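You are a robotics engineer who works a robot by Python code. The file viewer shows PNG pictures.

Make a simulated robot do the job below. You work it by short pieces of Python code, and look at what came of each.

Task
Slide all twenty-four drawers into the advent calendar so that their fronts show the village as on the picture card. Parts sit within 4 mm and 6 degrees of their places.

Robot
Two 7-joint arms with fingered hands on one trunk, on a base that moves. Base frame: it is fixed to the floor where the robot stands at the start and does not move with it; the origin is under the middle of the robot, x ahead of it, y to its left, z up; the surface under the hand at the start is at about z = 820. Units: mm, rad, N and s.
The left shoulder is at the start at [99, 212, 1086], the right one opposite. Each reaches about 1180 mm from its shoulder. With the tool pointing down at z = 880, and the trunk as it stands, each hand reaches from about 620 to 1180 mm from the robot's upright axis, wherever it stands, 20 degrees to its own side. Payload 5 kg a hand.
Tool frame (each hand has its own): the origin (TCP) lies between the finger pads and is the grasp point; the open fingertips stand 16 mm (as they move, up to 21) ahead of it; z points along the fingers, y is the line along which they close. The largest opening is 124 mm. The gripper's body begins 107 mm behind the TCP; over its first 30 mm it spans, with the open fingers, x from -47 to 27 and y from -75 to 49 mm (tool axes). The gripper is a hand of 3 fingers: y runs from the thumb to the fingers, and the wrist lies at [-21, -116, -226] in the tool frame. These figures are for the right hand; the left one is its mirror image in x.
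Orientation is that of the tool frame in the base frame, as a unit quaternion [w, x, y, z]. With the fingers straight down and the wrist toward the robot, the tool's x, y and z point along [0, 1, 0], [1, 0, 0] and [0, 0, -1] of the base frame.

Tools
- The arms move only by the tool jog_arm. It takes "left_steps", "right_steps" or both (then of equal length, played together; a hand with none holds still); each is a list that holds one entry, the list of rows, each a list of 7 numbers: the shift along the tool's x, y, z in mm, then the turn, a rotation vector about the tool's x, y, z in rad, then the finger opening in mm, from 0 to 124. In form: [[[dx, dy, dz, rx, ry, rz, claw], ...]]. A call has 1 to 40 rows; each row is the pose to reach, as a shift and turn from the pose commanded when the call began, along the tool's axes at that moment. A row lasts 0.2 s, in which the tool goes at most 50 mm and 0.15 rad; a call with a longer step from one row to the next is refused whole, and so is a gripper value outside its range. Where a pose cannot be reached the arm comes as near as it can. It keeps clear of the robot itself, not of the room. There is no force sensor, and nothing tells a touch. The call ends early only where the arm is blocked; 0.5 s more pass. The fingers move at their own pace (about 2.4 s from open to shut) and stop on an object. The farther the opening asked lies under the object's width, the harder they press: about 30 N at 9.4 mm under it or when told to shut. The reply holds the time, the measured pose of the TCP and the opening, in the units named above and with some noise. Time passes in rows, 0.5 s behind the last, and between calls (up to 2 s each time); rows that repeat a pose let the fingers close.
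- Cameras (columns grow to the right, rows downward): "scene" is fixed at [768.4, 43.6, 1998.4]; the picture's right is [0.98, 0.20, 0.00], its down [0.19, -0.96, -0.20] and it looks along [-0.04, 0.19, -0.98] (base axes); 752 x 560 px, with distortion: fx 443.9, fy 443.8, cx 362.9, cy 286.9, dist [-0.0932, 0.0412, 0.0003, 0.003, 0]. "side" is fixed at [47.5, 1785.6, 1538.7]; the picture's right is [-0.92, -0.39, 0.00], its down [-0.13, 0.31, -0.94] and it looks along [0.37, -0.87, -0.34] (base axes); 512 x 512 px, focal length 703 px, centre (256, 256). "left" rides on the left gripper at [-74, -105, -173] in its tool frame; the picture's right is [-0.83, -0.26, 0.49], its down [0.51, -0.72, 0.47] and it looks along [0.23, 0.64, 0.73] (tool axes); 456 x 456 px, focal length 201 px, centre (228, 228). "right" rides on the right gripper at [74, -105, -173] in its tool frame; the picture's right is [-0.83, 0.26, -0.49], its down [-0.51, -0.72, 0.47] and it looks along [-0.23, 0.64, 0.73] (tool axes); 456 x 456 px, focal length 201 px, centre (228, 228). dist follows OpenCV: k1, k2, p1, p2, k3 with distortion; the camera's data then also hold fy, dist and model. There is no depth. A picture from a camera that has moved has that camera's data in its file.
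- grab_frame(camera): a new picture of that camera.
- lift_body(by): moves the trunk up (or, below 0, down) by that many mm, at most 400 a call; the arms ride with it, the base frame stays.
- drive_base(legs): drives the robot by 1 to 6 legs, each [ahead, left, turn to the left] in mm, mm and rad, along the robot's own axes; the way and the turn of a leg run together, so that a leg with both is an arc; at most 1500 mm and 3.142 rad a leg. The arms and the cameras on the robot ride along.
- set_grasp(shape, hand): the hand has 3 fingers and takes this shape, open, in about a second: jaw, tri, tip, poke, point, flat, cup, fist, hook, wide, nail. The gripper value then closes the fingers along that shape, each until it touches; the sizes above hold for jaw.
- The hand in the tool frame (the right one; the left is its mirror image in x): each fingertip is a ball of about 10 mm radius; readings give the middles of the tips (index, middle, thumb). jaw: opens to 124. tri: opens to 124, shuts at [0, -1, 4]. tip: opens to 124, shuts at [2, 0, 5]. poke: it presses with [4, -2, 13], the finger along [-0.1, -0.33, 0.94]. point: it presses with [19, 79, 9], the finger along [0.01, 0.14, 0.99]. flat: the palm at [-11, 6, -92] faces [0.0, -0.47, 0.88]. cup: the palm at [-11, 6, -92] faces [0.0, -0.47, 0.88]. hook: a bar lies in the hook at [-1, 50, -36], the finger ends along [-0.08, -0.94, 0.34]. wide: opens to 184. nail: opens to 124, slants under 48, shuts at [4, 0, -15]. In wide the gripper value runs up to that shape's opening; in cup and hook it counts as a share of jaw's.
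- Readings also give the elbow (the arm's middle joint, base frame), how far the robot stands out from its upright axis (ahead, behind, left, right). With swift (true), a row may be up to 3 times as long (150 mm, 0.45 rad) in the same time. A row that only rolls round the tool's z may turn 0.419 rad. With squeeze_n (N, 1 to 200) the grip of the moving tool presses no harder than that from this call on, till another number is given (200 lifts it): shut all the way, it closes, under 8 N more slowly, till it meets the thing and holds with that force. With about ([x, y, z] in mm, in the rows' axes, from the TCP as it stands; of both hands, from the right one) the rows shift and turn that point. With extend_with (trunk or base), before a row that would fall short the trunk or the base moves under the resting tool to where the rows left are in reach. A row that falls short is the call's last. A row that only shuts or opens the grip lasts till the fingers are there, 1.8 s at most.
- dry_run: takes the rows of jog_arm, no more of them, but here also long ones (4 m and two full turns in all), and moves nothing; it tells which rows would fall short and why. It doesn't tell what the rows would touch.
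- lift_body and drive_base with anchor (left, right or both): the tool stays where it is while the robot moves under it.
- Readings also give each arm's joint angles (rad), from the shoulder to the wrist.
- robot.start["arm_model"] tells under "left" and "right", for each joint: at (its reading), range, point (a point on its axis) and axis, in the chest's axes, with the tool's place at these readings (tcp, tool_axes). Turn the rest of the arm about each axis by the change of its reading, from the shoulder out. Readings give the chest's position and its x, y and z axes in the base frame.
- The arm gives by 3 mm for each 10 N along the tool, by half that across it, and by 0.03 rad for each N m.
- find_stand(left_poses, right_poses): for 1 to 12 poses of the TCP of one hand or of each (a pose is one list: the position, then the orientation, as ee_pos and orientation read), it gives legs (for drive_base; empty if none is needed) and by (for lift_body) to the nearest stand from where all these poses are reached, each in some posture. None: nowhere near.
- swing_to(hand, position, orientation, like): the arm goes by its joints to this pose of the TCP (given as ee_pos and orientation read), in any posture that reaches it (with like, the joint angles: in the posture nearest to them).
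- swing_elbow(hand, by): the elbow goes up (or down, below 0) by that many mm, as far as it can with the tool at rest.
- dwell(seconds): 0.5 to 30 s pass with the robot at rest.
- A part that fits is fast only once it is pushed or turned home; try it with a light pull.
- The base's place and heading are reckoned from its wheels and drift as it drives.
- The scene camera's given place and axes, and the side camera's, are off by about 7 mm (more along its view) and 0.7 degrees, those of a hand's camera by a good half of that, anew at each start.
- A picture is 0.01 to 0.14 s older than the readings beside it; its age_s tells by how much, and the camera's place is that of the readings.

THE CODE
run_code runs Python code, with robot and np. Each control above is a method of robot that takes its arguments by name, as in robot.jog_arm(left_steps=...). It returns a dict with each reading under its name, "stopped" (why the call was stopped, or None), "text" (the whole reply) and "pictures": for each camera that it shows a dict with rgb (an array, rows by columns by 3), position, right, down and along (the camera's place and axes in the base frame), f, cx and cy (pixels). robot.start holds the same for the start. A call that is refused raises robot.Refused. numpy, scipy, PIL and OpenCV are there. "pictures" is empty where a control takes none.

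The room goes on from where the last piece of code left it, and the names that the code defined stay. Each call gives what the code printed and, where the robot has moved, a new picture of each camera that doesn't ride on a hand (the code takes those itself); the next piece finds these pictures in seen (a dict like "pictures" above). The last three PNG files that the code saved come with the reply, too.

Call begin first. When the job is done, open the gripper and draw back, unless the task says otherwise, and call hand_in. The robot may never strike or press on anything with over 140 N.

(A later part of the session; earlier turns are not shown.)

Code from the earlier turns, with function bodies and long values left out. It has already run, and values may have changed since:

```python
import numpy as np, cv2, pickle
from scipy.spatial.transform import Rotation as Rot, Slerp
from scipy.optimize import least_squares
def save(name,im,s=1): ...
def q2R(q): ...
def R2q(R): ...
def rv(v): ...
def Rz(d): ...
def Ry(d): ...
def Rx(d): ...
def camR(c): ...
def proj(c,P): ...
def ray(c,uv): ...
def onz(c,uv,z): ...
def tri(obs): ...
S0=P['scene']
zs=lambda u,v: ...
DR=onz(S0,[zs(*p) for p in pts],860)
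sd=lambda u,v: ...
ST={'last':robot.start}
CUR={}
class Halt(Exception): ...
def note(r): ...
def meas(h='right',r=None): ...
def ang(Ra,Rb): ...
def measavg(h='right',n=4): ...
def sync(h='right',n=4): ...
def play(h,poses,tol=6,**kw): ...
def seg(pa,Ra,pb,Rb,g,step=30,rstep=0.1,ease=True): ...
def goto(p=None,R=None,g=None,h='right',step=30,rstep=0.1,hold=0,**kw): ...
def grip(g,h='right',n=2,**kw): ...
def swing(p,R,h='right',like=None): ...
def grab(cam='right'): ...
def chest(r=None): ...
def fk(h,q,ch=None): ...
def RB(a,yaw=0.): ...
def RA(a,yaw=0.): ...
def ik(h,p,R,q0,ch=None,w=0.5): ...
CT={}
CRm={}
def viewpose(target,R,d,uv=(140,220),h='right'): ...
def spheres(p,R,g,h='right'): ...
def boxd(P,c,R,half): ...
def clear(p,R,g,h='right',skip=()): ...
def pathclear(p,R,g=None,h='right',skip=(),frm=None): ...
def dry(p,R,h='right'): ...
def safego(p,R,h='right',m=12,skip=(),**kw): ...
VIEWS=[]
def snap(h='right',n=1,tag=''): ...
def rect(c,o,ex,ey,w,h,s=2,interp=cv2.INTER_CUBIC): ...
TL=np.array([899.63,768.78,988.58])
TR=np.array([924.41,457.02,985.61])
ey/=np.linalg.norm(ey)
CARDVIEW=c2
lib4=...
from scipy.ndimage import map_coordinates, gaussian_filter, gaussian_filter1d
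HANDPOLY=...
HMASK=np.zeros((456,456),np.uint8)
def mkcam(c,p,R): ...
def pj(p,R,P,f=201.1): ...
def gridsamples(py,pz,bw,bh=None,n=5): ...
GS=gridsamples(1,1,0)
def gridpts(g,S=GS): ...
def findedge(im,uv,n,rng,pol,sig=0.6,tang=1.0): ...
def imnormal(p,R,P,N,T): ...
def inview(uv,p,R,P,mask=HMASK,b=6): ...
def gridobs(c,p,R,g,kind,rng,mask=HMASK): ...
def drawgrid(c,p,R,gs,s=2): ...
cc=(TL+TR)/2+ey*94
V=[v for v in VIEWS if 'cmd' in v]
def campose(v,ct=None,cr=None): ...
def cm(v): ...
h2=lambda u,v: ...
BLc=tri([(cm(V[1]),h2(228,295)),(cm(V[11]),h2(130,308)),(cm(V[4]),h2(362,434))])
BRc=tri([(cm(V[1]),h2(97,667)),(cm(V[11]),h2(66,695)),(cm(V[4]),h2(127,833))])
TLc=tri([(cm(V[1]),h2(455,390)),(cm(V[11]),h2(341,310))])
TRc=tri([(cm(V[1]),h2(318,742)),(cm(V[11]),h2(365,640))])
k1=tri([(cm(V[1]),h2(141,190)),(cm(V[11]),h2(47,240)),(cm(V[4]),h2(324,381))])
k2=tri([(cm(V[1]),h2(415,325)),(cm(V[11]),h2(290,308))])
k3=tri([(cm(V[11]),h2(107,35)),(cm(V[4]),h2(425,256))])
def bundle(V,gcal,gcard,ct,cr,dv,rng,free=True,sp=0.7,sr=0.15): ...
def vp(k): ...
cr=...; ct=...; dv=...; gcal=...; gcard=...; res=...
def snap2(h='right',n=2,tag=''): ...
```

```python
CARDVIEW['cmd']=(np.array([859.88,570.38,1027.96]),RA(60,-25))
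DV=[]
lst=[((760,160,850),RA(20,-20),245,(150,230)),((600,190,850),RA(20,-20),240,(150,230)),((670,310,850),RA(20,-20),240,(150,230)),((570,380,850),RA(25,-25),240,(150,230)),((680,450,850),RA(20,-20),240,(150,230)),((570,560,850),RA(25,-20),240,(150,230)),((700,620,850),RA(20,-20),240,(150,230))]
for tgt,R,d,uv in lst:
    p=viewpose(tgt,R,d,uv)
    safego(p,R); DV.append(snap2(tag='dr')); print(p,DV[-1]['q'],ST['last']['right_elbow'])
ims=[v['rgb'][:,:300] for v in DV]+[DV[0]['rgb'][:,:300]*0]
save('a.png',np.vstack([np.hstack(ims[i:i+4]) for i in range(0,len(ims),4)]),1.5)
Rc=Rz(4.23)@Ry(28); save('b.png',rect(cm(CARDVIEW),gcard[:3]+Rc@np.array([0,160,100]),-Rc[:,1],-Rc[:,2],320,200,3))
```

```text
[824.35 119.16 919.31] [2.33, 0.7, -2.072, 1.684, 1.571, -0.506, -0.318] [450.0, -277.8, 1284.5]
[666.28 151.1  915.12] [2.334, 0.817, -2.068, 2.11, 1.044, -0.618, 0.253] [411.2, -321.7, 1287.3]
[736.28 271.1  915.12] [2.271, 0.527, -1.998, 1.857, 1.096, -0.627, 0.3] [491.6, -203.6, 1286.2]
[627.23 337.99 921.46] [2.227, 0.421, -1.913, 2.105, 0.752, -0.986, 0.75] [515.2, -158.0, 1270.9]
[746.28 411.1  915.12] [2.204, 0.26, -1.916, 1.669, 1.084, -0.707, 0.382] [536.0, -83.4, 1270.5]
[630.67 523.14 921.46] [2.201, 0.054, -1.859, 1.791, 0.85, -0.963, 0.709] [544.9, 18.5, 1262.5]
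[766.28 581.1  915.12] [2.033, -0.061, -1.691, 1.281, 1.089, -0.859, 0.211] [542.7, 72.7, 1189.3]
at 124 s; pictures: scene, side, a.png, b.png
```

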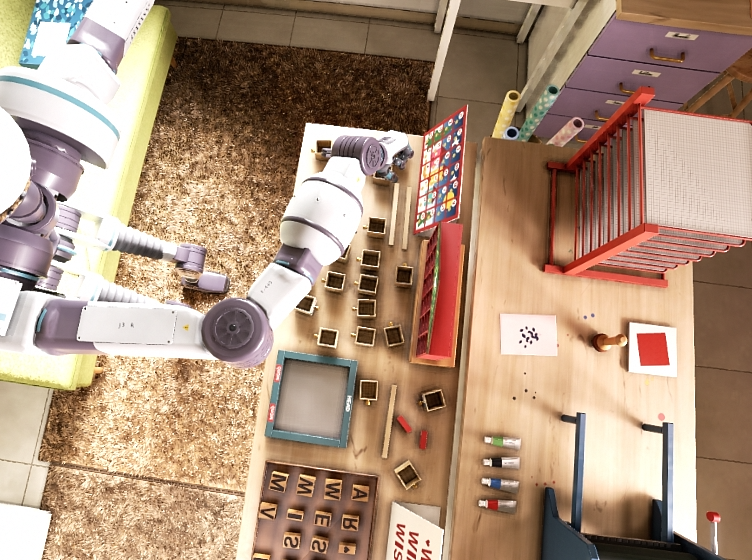

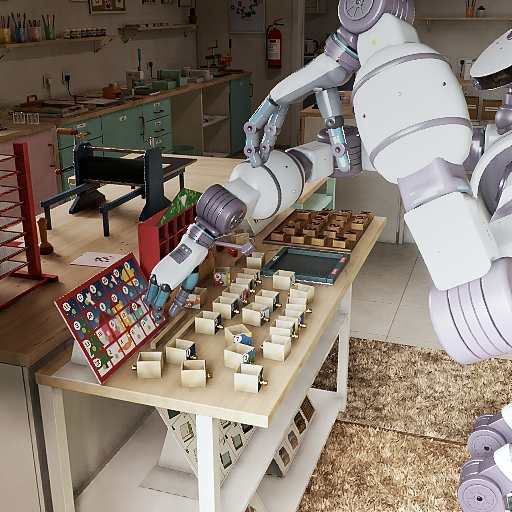

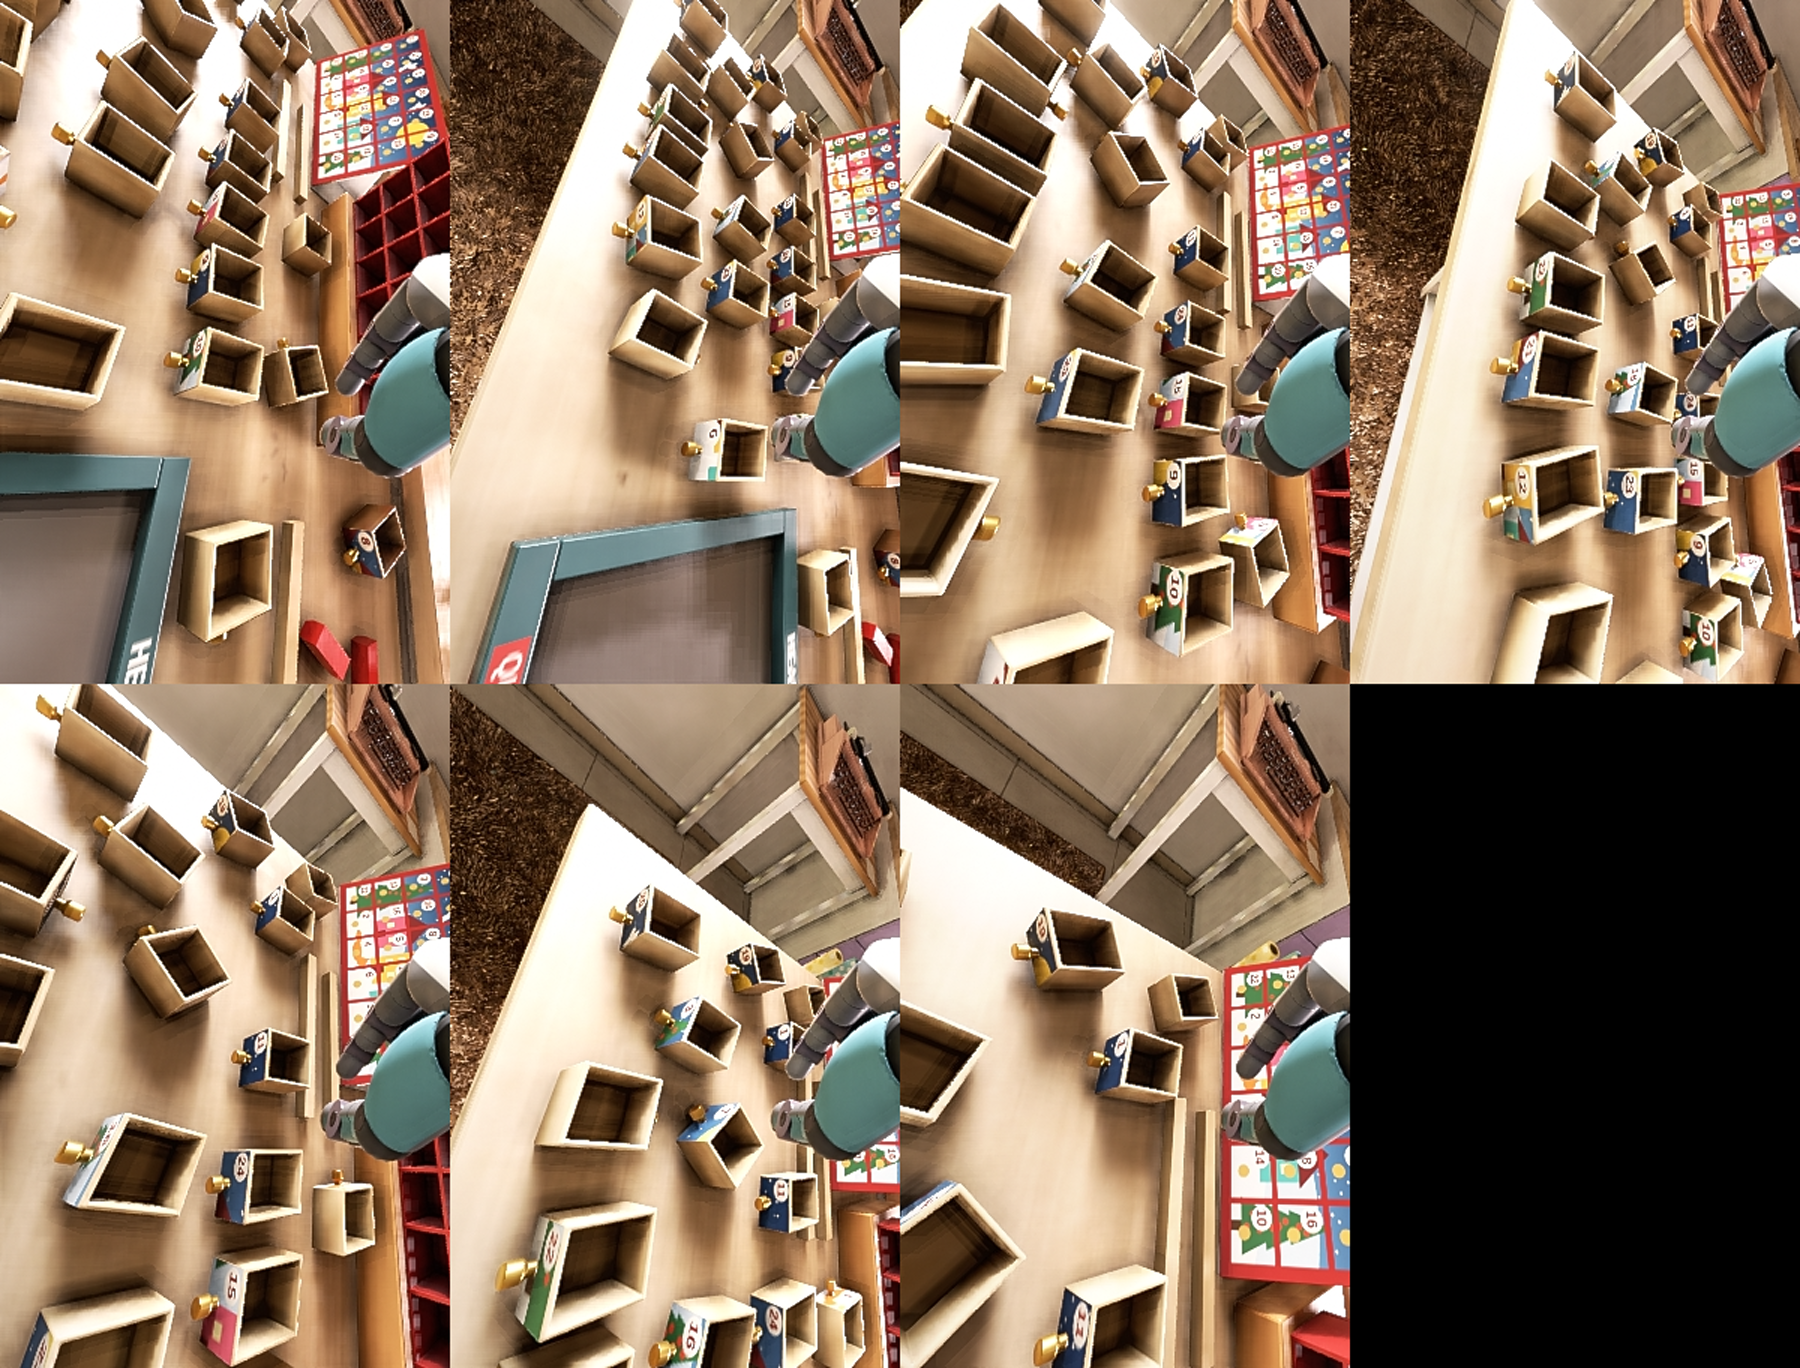

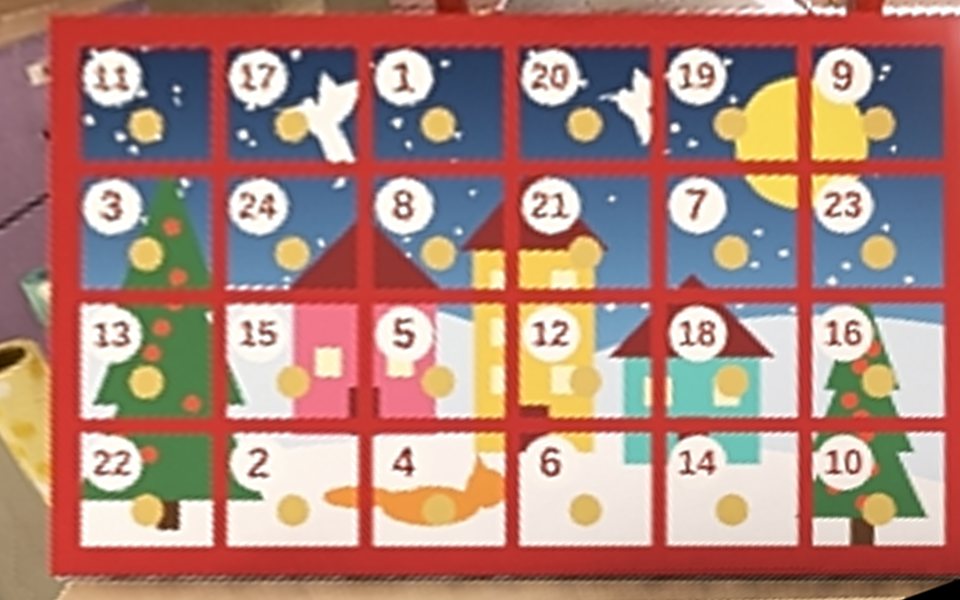

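```python
gcard=np.array([873.5,605.2,908.6,4.23,28,0,49,43,5.5,5.5]); V=V+[CARDVIEW]; dv=np.vstack([dv,np.zeros(6)])
for rng,free in ((2.5,0),(2,1),(1.5,1)):
    (gcal,gcard,ct,cr,dv),res=bundle(V,gcal,gcard,ct,cr,dv,rng,free,sp=0.4,sr=0.1)
print(gcal,gcard,ct,np.median(np.abs(np.concatenate(res))),dv.std(0))
CT['right']=ct.copy();CRm['right']=cr.copy()
kn=[(188,181),(307,186),(478,187),(229,253),(363,251),(219,327),(268,322),(151,399),(344,412),(140,460),(238,478),(326,508),(133,549),(221,572),(320,579),(464,523),(201,652),(313,655),(198,738),(310,734),(423,699),(356,939),(513,938),(495,1188)]
KN=onz(S0,[zs(*p) for p in kn],833)
D0s=np.c_[DR[:,:2],np.degrees(np.arctan2(DR[:,1]-KN[:,1],DR[:,0]-KN[:,0]))]
lib5 = r'''
DIM=np.array([46.,44.,38.,2.5]) # D,W,H,t
ZT=820.
def boxedges(dim,n=9):
    D,W,H,t=dim; P=[];T=[];K=[];ts=np.linspace(-.38,.38,n)
    for s in (-1,1):
        for z,k,ins in ((H,0,0),(H,1,t),(0,2,0)):
            for u in ts:
                P.append((s*(D/2-ins),u*W,z));T.append((0,1,0));K.append(k)
                P.append((u*D,s*(W/2-ins),z));T.append((1,0,0));K.append(k)
        for s2 in (-1,1):
            for u in ts: P.append((s*D/2,s2*W/2,H/2+u*H));T.append((0,0,1));K.append(3)
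    return np.array(P,float),np.array(T,float),np.array(K)
def hitbox(o,P,c,R,half):
    a=(o-c)@R; d=(P-o)@R; d=np.where(np.abs(d)<1e-9,1e-9,d)
    t1=(-half-a)/d;t2=(half-a)/d; tn=np.minimum(t1,t2).max(1); tf=np.maximum(t1,t2).min(1)
    return (tn<tf)&(tn<1)&(tf>0)
def dpose(d,z=None): return np.array([d[0],d[1],ZT if z is None else z]),Rz(d[2])
def occl(o,P,poses,dim,own=None):
    bad=np.zeros(len(P),bool); half=np.array([dim[0]/2,dim[1]/2,dim[2]/2])
    for p,R in poses:
        bad|=hitbox(o,P,p+R@np.array([0,0,dim[2]/2]),R,half+2); bad|=hitbox(o,P,p+R@np.array([-dim[0]/2-8,0,13]),R,np.array([9,7,7]))
    if own is not None:
        p,R=own; bad|=hitbox(o,P,p+R@np.array([0,0,dim[2]/2]),R,half-0.15); bad|=hitbox(o,P,p+R@np.array([-dim[0]/2-8.5,0,13]),R,np.array([8,7,7]))
    return bad
def findedge_rgb(im,uv,n,rng,sig=0.6):
    s=np.arange(-rng-2,rng+2.01,0.25); t=np.c_[-n[:,1],n[:,0]]; d=0
    for ch in range(3):
        pr=0
        for k in (-1,0,1):
            Q=uv[:,None,:]+s[None,:,None]*n[:,None,:]+k*t[:,None,:]-0.5
            pr=pr+map_coordinates(im[...,ch],[Q[...,1],Q[...,0]],order=1,mode='nearest')/3
        d=d+(gaussian_filter1d(pr,sig*4,axis=1,order=1)*4)**2
    d=np.sqrt(d/3); pk=np.zeros_like(d); pk[:,1:-1]=d[:,1:-1]*((d[:,1:-1]>=d[:,2:])&(d[:,1:-1]>=d[:,:-2])); pk[:,:8]=0;pk[:,-8:]=0
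    k=np.clip((pk*np.exp(-.5*(s/rng)**2)).argmax(1),1,len(s)-2); i=np.arange(len(k)); a,b,c=d[i,k-1],d[i,k],d[i,k+1]
    den=a-2*b+c; off=np.where(den<0,0.5*(a-c)/np.where(den<0,den,-1),0)
    return s[k]+np.clip(off,-1,1)*.25,pk[i,k]
def boxobs(v,cp,pose,dim,others,rng,mask=HMASK,thr=8):
    o,Rc=cp; p,R=pose; Pl,Tl,K=boxedges(dim); P=Pl@R.T+p; T=Tl@R.T
    uv=pj(o,Rc,P); ok=inview(uv,o,Rc,P,mask)
    if ok.sum()<10: return None
    ok&=~occl(o,P,others,dim,pose)
    t=pj(o,Rc,P+T*.5)-uv; t/=np.linalg.norm(t,axis=1,keepdims=True); n=np.c_[-t[:,1],t[:,0]]
    # outward direction in the top plane, for the rim's polarity
    N=np.where(Tl[:,1:2]==1,np.sign(Pl[:,0:1])*np.array([1,0,0]),np.sign(Pl[:,1:2])*np.array([0,1,0]))@R.T
    m=((pj(o,Rc,P+N*.5)-uv)*n).sum(1)*2; n[(K<2)&(m<0)]*=-1
    idx=np.where(ok)[0]
    if len(idx)<8: return None
    im=v['rgb'].astype(np.float32); off,st=findedge_rgb(im,uv[idx],n[idx],rng)
    rim=K[idx]<2
    if rim.any():
        o2,s2=findedge(im.mean(2),uv[idx][rim],n[idx][rim],rng,np.where(K[idx][rim]==0,-1,1)); off[rim]=o2; st[rim]=s2
    k=st>thr
    return idx[k],(uv[idx]+off[:,None]*n[idx])[k],n[idx][k]
def rob(e,c=.5): return np.sign(e)*np.sqrt(np.log1p((e/c)**2))*c
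def coarse(views,d,others,rxy=12,ryaw=16,sxy=1.5,syaw=4):
    D,W,H,t=DIM; ts=np.linspace(-.35,.35,6)
    def ring(ins): return np.array([q for s in (-1,1) for u in ts for q in ((s*(D/2-ins),u*W,H),(u*D,s*(W/2-ins),H))])
    A,B=ring(t/2),ring(t+3)
    G=np.array([(x,y) for x in np.arange(-rxy,rxy+.1,sxy) for y in np.arange(-rxy,rxy+.1,sxy)]); best=(-1e9,None)
    use=[]
    for v in views:
        o,Rc=campose(v); c=np.array([[d[0],d[1],ZT+H]])
        if (np.linalg.norm(c-o)<380) and inview(pj(o,Rc,c),o,Rc,c,cv2.dilate(HMASK,np.ones((25,25))),25)[0] and (o[2]-c[0,2])/np.linalg.norm(c-o)>.4: use.append((o,Rc,np.log(v['rgb'].astype(np.float32).mean(2)+20)))
    if not use: return np.array(d),0
    for yaw in d[2]+np.arange(-ryaw,ryaw+.1,syaw):
        R=Rz(yaw); base=np.c_[G+d[:2],np.full(len(G),ZT)]; sc=0
        for o,Rc,g in use:
            f=lambda Q:map_coordinates(g,(pj(o,Rc,(base[:,None]+(Q@R.T)[None]).reshape(-1,3))-.5).T[::-1],order=1,mode='nearest').reshape(len(G),-1)
            sc=sc+np.clip(f(A)-f(B),-.7,.7).mean(1)
        k=sc.argmax()
        if sc[k]>best[0]: best=(sc[k],np.array([base[k,0],base[k,1],yaw]))
    return best[1],best[0]/len(use)
def drawbox(im,cp,pose,s,dim=None,col=(0,255,255)):
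    D,W,H,t=DIM if dim is None else dim; o,Rc=cp; p,R=pose
    Pl,_,K=boxedges((D,W,H,t),9); P=Pl@R.T+p; uv=pj(o,Rc,P); ok=inview(uv,o,Rc,P,None)&~occl(o,P,[],(D,W,H,t),pose)&(K!=1)
    for u,v in uv[ok]*s:
        if 0<=v<im.shape[0]-1 and 0<=u<im.shape[1]-1: im[int(v-.5):int(v-.5)+2,int(u-.5):int(u-.5)+2]=col
'''
open('lib5.py','w').write(lib5); exec(lib5)
ZT=822.
Dp=D0s.copy(); Dp[:,0]+=3;Dp[:,1]-=3
for i in range(24):
    d,s=coarse(DV+V,Dp[i],[]); print(i,d,d-D0s[i],round(s,2)); Dp[i]=d
def overlay(v,poses,s=2):
    im=cv2.resize(v['rgb'],None,fx=s,fy=s,interpolation=cv2.INTER_CUBIC)
    for ps in poses: drawbox(im,campose(v),ps,s)
    return im
save('a.png',np.hstack([overlay(DV[k],[dpose(d) for d in Dp])[:,:560] for k in (0,2,5)]))
```

```text
[890.65 264.72 959.07   4.12  -0.22  -0.03  49.1   43.04   4.52   4.67] [874.67 605.13 908.23   4.12  27.98  -0.05  49.18  43.24   5.41   5.65] [  76.53 -104.87 -173.  ] 0.143708804247955 [0.18 0.28 0.3  0.09 0.08 0.05]
0 [543.86 639.28  11.93] [ 9.  3. 16.] 0.64
1 [654.92 666.4   23.19] [12.   4.5 12. ] 0.53
2 [ 754.64  669.68 -155.72] [ 12.    4.5 -12. ] 0.65
3 [599.36 565.66  -6.45] [12.   1.5  8. ] 0.44
4 [723.53 597.2    2.77] [12.  3. 12.] 0.5
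5 [ 540.34  496.11 -179.91] [  7.5   4.5 -12. ] 0.48
6 [642.06 482.51 -43.58] [12.  -1.5  4. ] 0.49
7 [560.5  419.96   8.26] [13.5  1.5  4. ] 0.37
8 [736.96 441.12   5.69] [12.   1.5  4. ] 0.49
9 [562.44 357.26  -1.95] [12.   1.5  0. ] 0.45
10 [654.41 354.9   -7.74] [12.   1.5  0. ] 0.46
11 [738.6  347.36   5.13] [12.  -1.5  0. ] 0.47
12 [575.28 277.62  15.41] [12. -3.  4.] 0.39
13 [660.35 269.94  -2.8 ] [13.5  0.  -4. ] 0.4
14 [744.54 278.81  -0.53] [10.5 -1.5  0. ] 0.42
15 [832.93 322.61 -84.94] [10.5  1.5  0. ] 0.35
16 [588.88 196.9  171.01] [ 6.   1.5 -8. ] 0.45
17 [754.27 215.91  11.12] [13.5  0.   4. ] 0.39
18 [670.14 120.92   1.59] [10.5  0.   0. ] 0.46
19 [765.57 145.1    4.87] [12.   1.5  4. ] 0.43
20 [837.38 160.53 -65.64] [12.   1.5  4. ] 0.46
21 [798.34  15.32  96.39] [ 9.  3. -4.] 0.47
22 [964.12  21.33  23.54] [12.   1.5 -4. ] 0.59
23 [ 929.05 -172.51  128.35] [ 3. -3.  0.] 0
at 124 s; pictures: a.png
```

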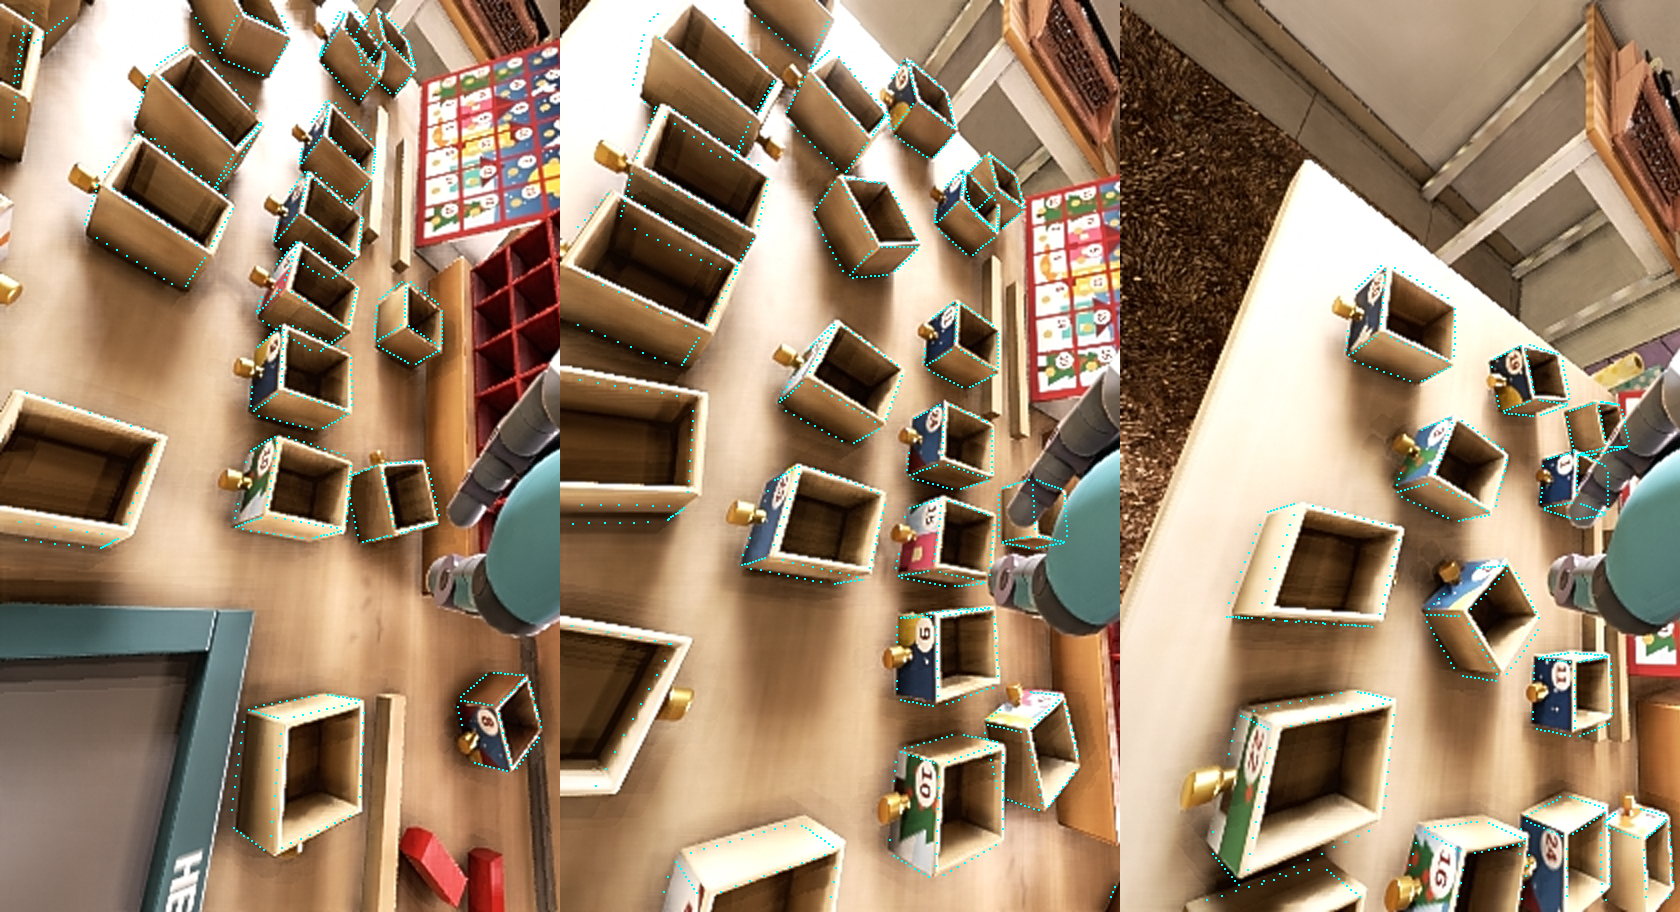

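```python
def fitall(views,Dp,dim,zt,rng,ids,maxd=330):
    O=[]
    for i in ids:
        oth=[dpose(Dp[j],zt) for j in range(len(Dp)) if j!=i and np.linalg.norm(Dp[j,:2]-Dp[i,:2])<170]
        for v in views:
            cp=campose(v)
            if np.linalg.norm(cp[0]-np.r_[Dp[i,:2],840])>maxd: continue
            ob=boxobs(v,cp,dpose(Dp[i],zt),dim,oth,rng)
            if ob is not None: O.append((ids.index(i),cp,ob))
    def f(x,det=False):
        Pl=boxedges(x[:4])[0]; ds=x[5:].reshape(-1,3); res=[]
        for k,(o,Rc),(idx,uv,n) in O:
            p,R=dpose(ds[k],x[4]); res.append(((pj(o,Rc,Pl[idx]@R.T+p)-uv)*n).sum(1))
        if det: return res
        return np.r_[rob(np.concatenate(res)),0.01*(ds-Dp[ids]).ravel()]
    s=least_squares(f,np.r_[dim,zt,Dp[ids].ravel()],max_nfev=15); res=f(s.x,True)
    Dn=Dp.copy(); Dn[ids]=s.x[5:].reshape(-1,3)
    st={ids[k]:np.concatenate([r for r,o in zip(res,O) if o[0]==k]+[[]]) for k in range(len(ids))}
    return Dn,s.x[:4],s.x[4],st
dim=DIM.copy(); zt=ZT; ids=list(range(23))
for rng in (3,3,2.5,2,1.5,1.5):
    Dp,dim,zt,st=fitall(DV+V,Dp,dim,zt,rng,ids); print(rng,dim,zt)
for i in ids: print(i,Dp[i],len(st[i]),round(float(np.median(np.abs(st[i]))),2) if len(st[i]) else None)
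DIM=dim.copy(); ZT=zt
save('a.png',np.hstack([overlay(DV[k],[dpose(d) for d in Dp])[:,:560] for k in (0,2,5)]))
```

```text
3 [47.52 43.62 37.78  2.76] 819.8724512949058
3 [47.78 43.57 37.7   2.82] 819.603542838171
2.5 [47.83 43.56 37.69  2.83] 819.5829169777625
2 [47.82 43.56 37.67  2.82] 819.6158392432131
1.5 [47.82 43.58 37.64  2.82] 819.6488766623768
1.5 [47.82 43.58 37.63  2.82] 819.6521452183896
0 [546.08 641.67   9.25] 92 0.25
1 [656.44 669.8   26.44] 92 0.16
2 [ 757.72  673.22 -155.91] 203 0.33
3 [601.24 567.81  -9.69] 269 0.28
4 [725.33 598.9    1.37] 111 0.21
5 [ 543.61  497.53 -178.74] 244 0.29
6 [642.74 486.23 -40.53] 420 0.37
7 [561.24 421.13   5.52] 302 0.3
8 [739.42 442.5    4.85] 592 0.37
9 [563.92 358.85   1.49] 200 0.41
10 [655.25 357.33  -6.63] 541 0.47
11 [741.13 349.31   3.51] 656 0.49
12 [577.78 283.4   14.29] 307 0.58
13 [661.17 271.61   0.28] 735 0.43
14 [747.92 281.38   1.08] 628 0.5
15 [836.91 322.32 -85.42] 608 0.54
16 [588.72 198.87 172.94] 181 0.45
17 [756.37 217.46   8.86] 583 0.37
18 [673.03 122.74   1.94] 323 0.45
19 [767.61 145.1    2.4 ] 435 0.4
20 [840.24 160.95 -65.59] 472 0.55
21 [801.78  13.68  98.36] 174 0.6
22 [964.12  21.33  23.54] 0 None
at 124 s; pictures: a.png
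```

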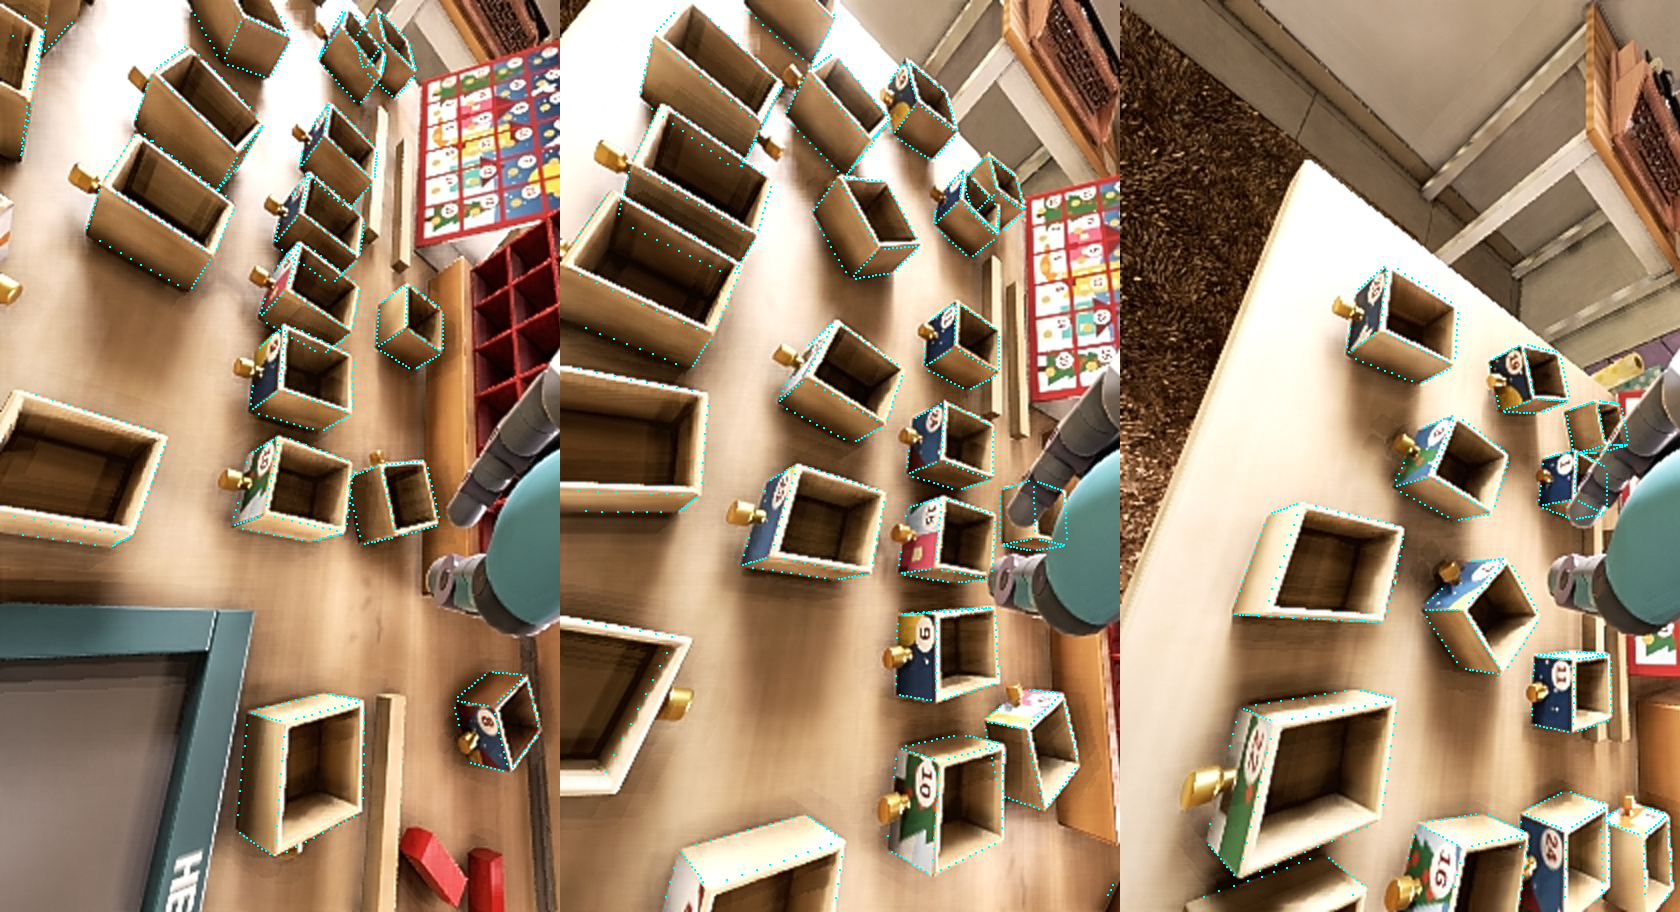

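```python
def crop(v,P,w=110,s=5,poses=()):
    o,Rc=campose(v); u,vv=pj(o,Rc,np.atleast_2d(P))[0]; im=overlay(v,poses,s); im=cv2.copyMakeBorder(im,w*s,w*s,w*s,w*s,cv2.BORDER_CONSTANT)
    a,b=int((u-w/2)*s)+w*s,int((vv-w/2)*s)+w*s; return im[b:b+w*s,a:a+w*s]
save('a.png',np.hstack([crop(DV[5],np.r_[Dp[7,:2],840],130,4),crop(V[7],np.r_[Dp[17,:2],840],130,4),crop(V[8],np.r_[Dp[11,:2],840],130,4)]))
Pl,Tl,K=boxedges(DIM); E={}
for i in range(22):
    oth=[dpose(Dp[j]) for j in range(24) if j!=i and np.linalg.norm(Dp[j,:2]-Dp[i,:2])<170]
    for v in DV+V:
        cp=campose(v)
        if np.linalg.norm(cp[0]-np.r_[Dp[i,:2],840])>240: continue
        ps=dpose(Dp[i]); ob=boxobs(v,cp,ps,DIM,oth,2)
        if ob is None: continue
        idx,uv,n=ob; Pw=Pl[idx]@ps[1].T+ps[0]; e=((uv-pj(*cp,Pw))*n).sum(1)
        J=np.stack([((pj(*cp,Pw+ps[1][:,a]*.1)-pj(*cp,Pw))*n).sum(1)*10 for a in range(3)],1)
        for k,ee,jj in zip(idx,e,J):
            key=(int(K[k]),)+tuple(np.round(Pl[k]*(1-Tl[k]),1)); E.setdefault(key,[]).append(np.r_[ee,jj*(1-Tl[k])])
for key in sorted(E):
    a=np.array(E[key]); s=least_squares(lambda x:np.r_[rob(a[:,1:]@x-a[:,0]),.1*x],np.zeros(3)); print([float(k) for k in key],len(a),s.x,round(float(np.median(np.abs(a[:,1:]@s.x-a[:,0]))),2))
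```

```text
[0.0, -23.9, -0.0, 37.6] 95 [ 0.05  0.   -0.93] 0.51
[0.0, 0.0, -21.8, 37.6] 117 [0.  0.5 1. ] 0.42
[0.0, -0.0, 21.8, 37.6] 144 [ 0.   -0.24  0.85] 0.43
[0.0, 23.9, -0.0, 37.6] 159 [ 0.11  0.   -0.13] 0.33
[1.0, -21.1, -0.0, 37.6] 109 [ 0.19  0.   -0.5 ] 0.31
[1.0, 0.0, -19.0, 37.6] 119 [ 0.   -0.14  0.41] 0.45
[1.0, -0.0, 19.0, 37.6] 168 [0.   0.47 0.69] 0.37
[1.0, 21.1, -0.0, 37.6] 132 [-0.42  0.    0.44] 0.66
[2.0, -23.9, 0.0, 0.0] 31 [-0.19  0.    1.06] 0.33
[2.0, 0.0, -21.8, 0.0] 57 [ 0.   -0.5   0.94] 0.18
[2.0, -0.0, 21.8, 0.0] 28 [0.   0.19 1.7 ] 0.09
[2.0, 23.9, -0.0, 0.0] 18 [-1.06 -0.   -4.3 ] 0.04
[3.0, -23.9, -21.8, 0.0] 69 [-0.19  0.03  0.  ] 0.27
[3.0, -23.9, 21.8, 0.0] 96 [-0.17 -0.22  0.  ] 0.25
[3.0, 23.9, -21.8, 0.0] 110 [-0.34 -0.29  0.  ] 0.25
[3.0, 23.9, 21.8, 0.0] 34 [ 0.12 -0.04  0.  ] 0.28
at 124 s; pictures: a.png
```

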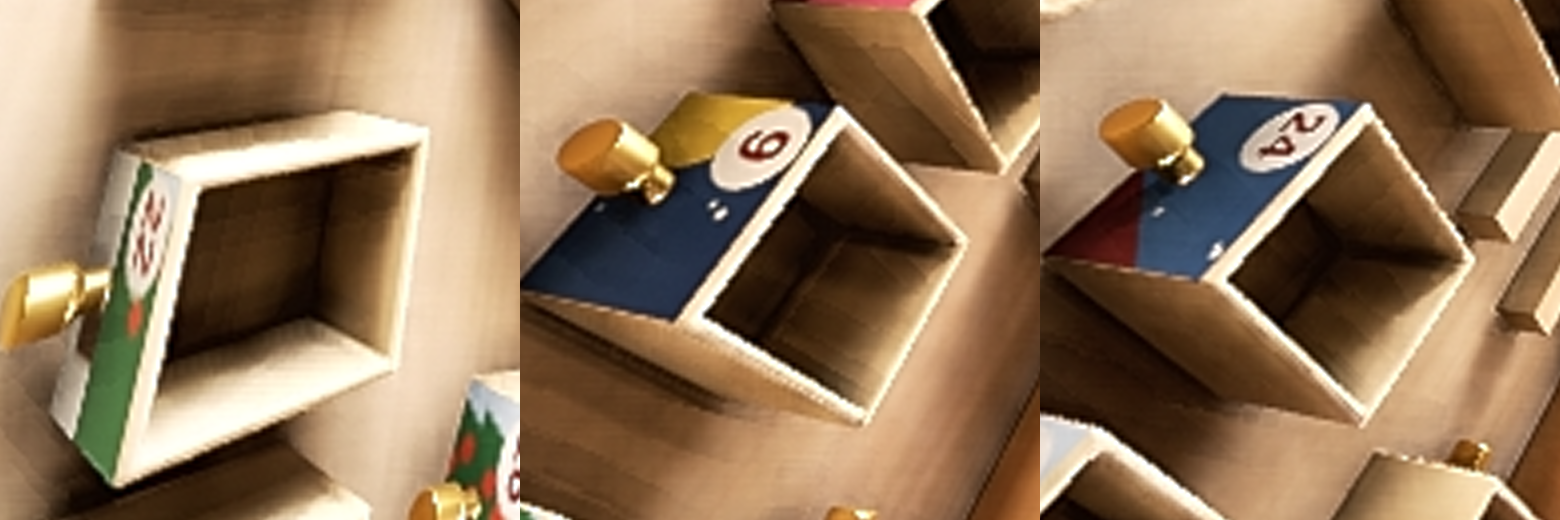

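```python
lib6 = r'''
BL=0.3
def boxedges(dim,n=9):
    D,W,H,t=dim[:4]; tf=dim[4] if len(dim)>4 else t; P=[];T=[];K=[];ts=np.linspace(-.38,.38,n)
    for s in (-1,1):
        for z,k,ins in ((H,0,0),(H,1,1),(0,2,0)):
            for u in ts:
                P.append((s*(D/2-ins*(tf if s<0 else t)),u*W,z));T.append((0,1,0));K.append(k)
                P.append((u*D,s*(W/2-ins*t),z));T.append((1,0,0));K.append(k)
        for s2 in (-1,1):
            for u in ts: P.append((s*D/2,s2*W/2,H/2+u*H));T.append((0,0,1));K.append(3)
    return np.array(P,float),np.array(T,float),np.array(K)
def contrast(v,uv,n):
    g=v['rgb'].astype(np.float32).mean(2); f=lambda Q:map_coordinates(g,(Q-.5).T[::-1],order=1,mode='nearest')
    a,b=f(uv+n*1.2),f(uv-n*1.2); return (b-a)/(a+b+20)   # >0 : dark on the +n side
def drawbox(im,cp,pose,s,dim=None,col=(0,255,255)):
    dim=DIM if dim is None else dim; o,Rc=cp; p,R=pose
    Pl,_,K=boxedges(dim,9); P=Pl@R.T+p; uv=pj(o,Rc,P); ok=inview(uv,o,Rc,P,None)&~occl(o,P,[],dim,pose)&(K!=1)
    for u,v in uv[ok]*s:
        if 0<=v<im.shape[0]-1 and 0<=u<im.shape[1]-1: im[int(v-.5):int(v-.5)+2,int(u-.5):int(u-.5)+2]=col
'''
open('lib6.py','w').write(lib6); exec(lib6)
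def fitall(views,Dp,dim,zt,bl,rng,ids,maxd=280):
    O=[]
    for i in ids:
        oth=[dpose(Dp[j],zt) for j in range(len(Dp)) if j!=i and np.linalg.norm(Dp[j,:2]-Dp[i,:2])<170]
        for kv,v in enumerate(views):
            cp=campose(v)
            if np.linalg.norm(cp[0]-np.r_[Dp[i,:2],840])>maxd: continue
            ob=boxobs(v,cp,dpose(Dp[i],zt),dim,oth,rng)
            if ob is not None: O.append((ids.index(i),cp,ob,contrast(v,ob[1],ob[2]),kv))
    nv=len(views); nd=len(ids)*3
    def f(x,det=False):
        Pl=boxedges(x[:5])[0]; ds=x[7:7+nd].reshape(-1,3); dd=x[7+nd:].reshape(-1,3); res=[]; Rs=Rot.from_rotvec(np.radians(dd)).as_matrix(); PS=[dpose(d,x[5]) for d in ds]
        for k,(o,Rc),(idx,uv,n),ct_,kv in O:
            p,R=PS[k]; res.append(((pj(o,Rs[kv]@Rc,Pl[idx]@R.T+p)-uv)*n).sum(1)+x[6]*ct_)
        if det: return res
        return np.r_[rob(np.concatenate(res)),0.01*(ds-Dp[ids]).ravel(),dd.ravel()/.1]
    s=least_squares(f,np.r_[dim,zt,bl,Dp[ids].ravel(),np.zeros(nv*3)],max_nfev=10); res=f(s.x,True)
    Dn=Dp.copy(); Dn[ids]=s.x[7:7+nd].reshape(-1,3)
    st={ids[k]:np.concatenate([r for r,o in zip(res,O) if o[0]==k]+[[]]) for k in range(len(ids))}
    print(s.x[7+nd:].reshape(-1,3).std(0))
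    return Dn,s.x[:5],s.x[5],s.x[6],st
dim=np.r_[DIM[:4],3.]; bl=.5; zt=ZT; ids=list(range(22)); Dold=Dp.copy()
for rng in (2,1.5,1.5):
    Dp,dim,zt,bl,st=fitall(DV+V,Dp,dim,zt,bl,rng,ids); print(rng,dim,zt,bl)
for i in ids: print(i,Dp[i],Dp[i]-Dold[i],len(st[i]),round(float(np.median(np.abs(st[i]))),2) if len(st[i]) else None)
```

```text
[0.05 0.12 0.05]
2 [47.67 43.34 37.88  2.37  2.7 ] 819.635882591964 0.3918576636833719
[0.05 0.1  0.05]
1.5 [47.64 43.31 37.89  2.32  2.65] 819.6135480688329 0.4039823936329316
[0.05 0.1  0.05]
1.5 [47.64 43.31 37.9   2.31  2.65] 819.6029071289789 0.4090417560001866
0 [546.89 641.43   9.27] [ 0.81 -0.24  0.02] 93 0.18
1 [656.18 669.56  26.5 ] [-0.26 -0.24  0.06] 93 0.18
2 [ 757.69  673.3  -155.64] [-0.03  0.08  0.26] 93 0.31
3 [601.26 567.81  -9.2 ] [0.02 0.   0.49] 132 0.18
4 [724.98 598.9    1.64] [-0.35  0.    0.27] 110 0.18
5 [ 544.22  497.53 -178.79] [ 0.61  0.   -0.06] 146 0.34
6 [642.74 486.21 -40.75] [ 0.   -0.03 -0.22] 327 0.22
7 [561.54 421.04   5.6 ] [ 0.3  -0.09  0.08] 227 0.2
8 [738.72 442.43   4.95] [-0.7  -0.06  0.11] 350 0.19
9 [563.84 358.92   1.6 ] [-0.08  0.07  0.11] 200 0.3
10 [654.77 357.61  -7.49] [-0.48  0.28 -0.86] 313 0.31
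11 [740.07 349.22   3.9 ] [-1.06 -0.09  0.4 ] 423 0.28
12 [577.49 283.5   14.51] [-0.29  0.1   0.22] 160 0.24
13 [660.7  271.46   0.57] [-0.48 -0.14  0.29] 325 0.24
14 [747.35 281.48   1.35] [-0.57  0.1   0.27] 351 0.31
15 [836.1  322.21 -86.15] [-0.8  -0.11 -0.73] 109 0.25
16 [590.09 198.31 173.08] [ 1.37 -0.55  0.13] 110 0.35
17 [755.66 217.03   9.13] [-0.71 -0.43  0.27] 467 0.25
18 [672.88 122.54   2.02] [-0.15 -0.2   0.08] 247 0.38
19 [766.89 144.85   2.39] [-0.72 -0.25 -0.01] 227 0.18
20 [838.85 160.58 -66.16] [-1.38 -0.37 -0.57] 158 0.27
21 [801.85  13.52  98.68] [ 0.08 -0.16  0.32] 176 0.33
at 124 s; pictures: none, as the robot has not moved
```

```python
DIM=np.array([47.7,43.4,37.7,2.3,2.7]); ZT=819.8; BL=0.4
NUM={0:20,1:19,3:3,4:1,6:7,7:22,8:11,9:21,10:16,11:24,12:12,13:23,14:15,15:4,17:9,18:6,19:10,20:5,22:8}
ONT=set(range(24))
lib7 = r'''
GT=np.array([0.5,0,4.2]); GD=np.array([-15.8,0,25.5]); PITCH=45
def graspose(d,a=None,gd=None):
    p,Rd=dpose(d); R=Rd@RA(PITCH if a is None else a,0); return p+Rd@(GD if gd is None else gd)-R@GT,R
def others(i): return [dpose(Dp[j]) for j in ONT if j!=i and np.linalg.norm(Dp[j,:2]-Dp[i,:2])<170]
def refine(i,views,mask=HMASK,rngs=(3,2,1.5)):
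    d=Dp[i].copy(); Pl=boxedges(DIM)[0]
    for rng in rngs:
        O=[]
        for v in views:
            cp=campose(v); ob=boxobs(v,cp,dpose(d),DIM,others(i),rng,mask)
            if ob is not None: O.append((cp,ob,contrast(v,ob[1],ob[2])))
        def f(x):
            p,R=dpose(x); return np.concatenate([((pj(*cp,Pl[idx]@R.T+p)-uv)*n).sum(1)+BL*c for cp,(idx,uv,n),c in O])
        d=least_squares(lambda x:rob(f(x)),d).x
    e=f(d); return d,len(e),round(float(np.median(np.abs(e))),2)
UP=np.array([0,0,1.])
'''
open('lib7.py','w').write(lib7); exec(lib7)
i=18; p,R=graspose(Dp[i])
safego(CUR['right'][0]+UP*40,CUR['right'][1]); grip(58)
safego(p+UP*110,R); safego(p+UP*50,R); v=snap2(tag='pre'); print(v['tips'],v['q'],ST['last']['right_elbow'])
print(Dp[i],refine(i,[v]))
save('a.png',overlay(v,[dpose(Dp[j]) for j in (18,19,13)],2))
```

```text
[[  0.2  38.3   4.3]
 [-11.9  -5.5 -56.8]
 [  0.2 -40.4   3.2]] [1.967, 1.047, -1.796, 2.238, 0.656, -0.513, -0.211] [334.1, -389.9, 1174.4]
[672.88 122.54   2.02] (array([673.76, 122.67,   1.05]), 81, 0.15)
at 132 s; pictures: scene, side, a.png
```

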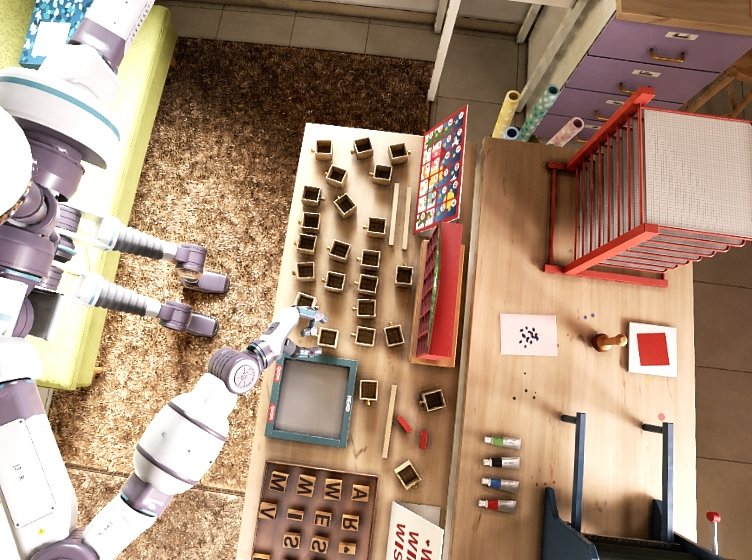

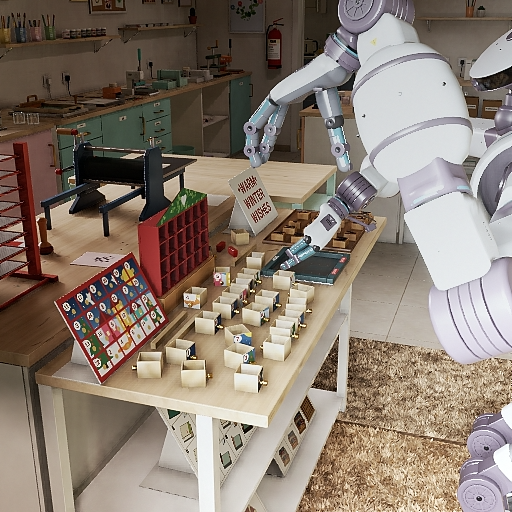

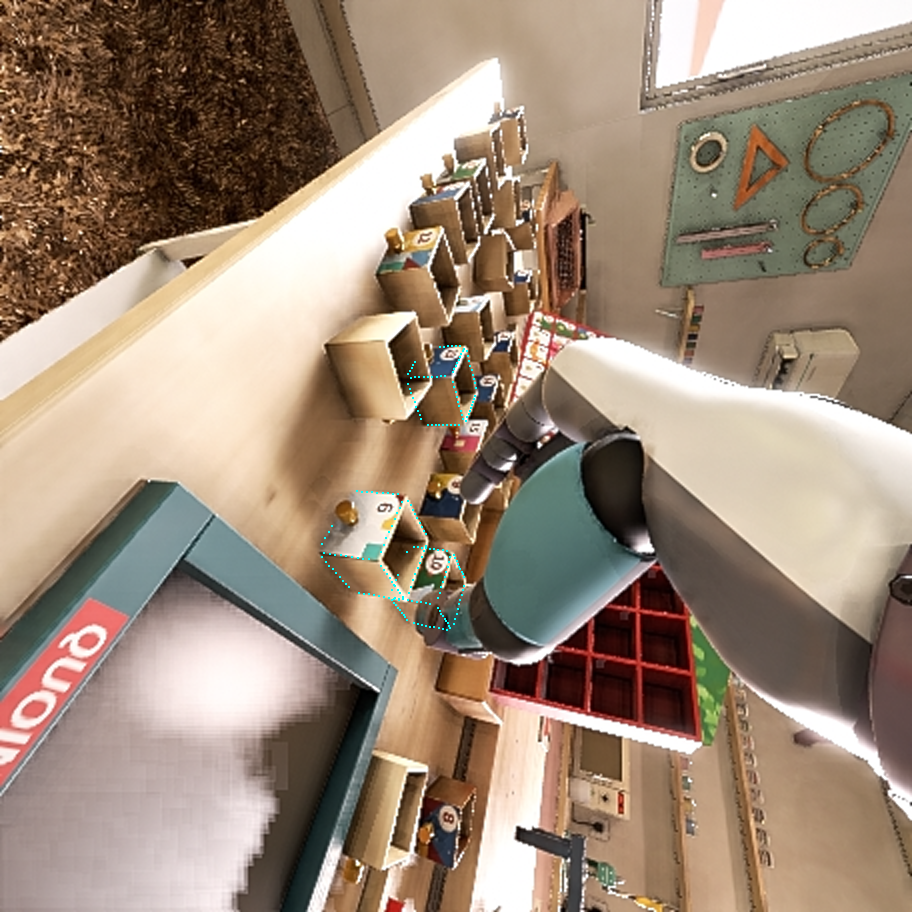

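```python
print(onz(v,[h2(392,665),h2(177,482)],835))
Dp[i]=(Dp[i]+refine(i,[v])[0])/2
p,R=graspose(Dp[i]); goto(p+UP*20,R,step=15); goto(p,R,step=8); v0=snap2(tag='at'); print(v0['tips'])
r=grip(0,n=4,squeeze_n=12); print(r['right_finger_gap'],r['right_fingertips']); v1=snap2(tag='closed'); print(v1['tips'],ST['last']['right_finger_gap'])
goto(p+UP*70,R,step=10); v2=snap2(tag='lift'); print(v2['tips'],ST['last']['right_finger_gap'])
def inhand(d,p,R):
    pd,Rd=dpose(d); return R.T@(pd-p),R.T@Rd
IH=inhand(Dp[i],p,R)
def ihw(v,IH): p,R=v['cmd']; return p+R@IH[0],R@IH[1]
save('a.png',np.hstack([crop(x,ihw(x,IH)[0]+UP*20,110,5,[ihw(x,IH)]) for x in (v0,v1,v2)]))
```

```text
[[756.05  81.06 835.  ]
 [555.41  67.82 835.  ]]
[[  0.2  38.3   4.3]
 [-11.9  -5.5 -56.8]
 [ -0.6 -38.5   3.6]]
40.0 [[1.5, 29.3, 5.6], [-12.7, -5.1, -67.0], [0.3, -29.5, 2.7]]
[[  1.5  29.3   5.6]
 [-12.2  -4.3 -70.4]
 [  0.3 -29.5   2.7]] 40.0
[[  1.5  29.3   5.6]
 [-12.4  -1.8 -71. ]
 [  0.3 -29.5   2.7]] 40.0
at 141 s; pictures: scene, side, a.png
```

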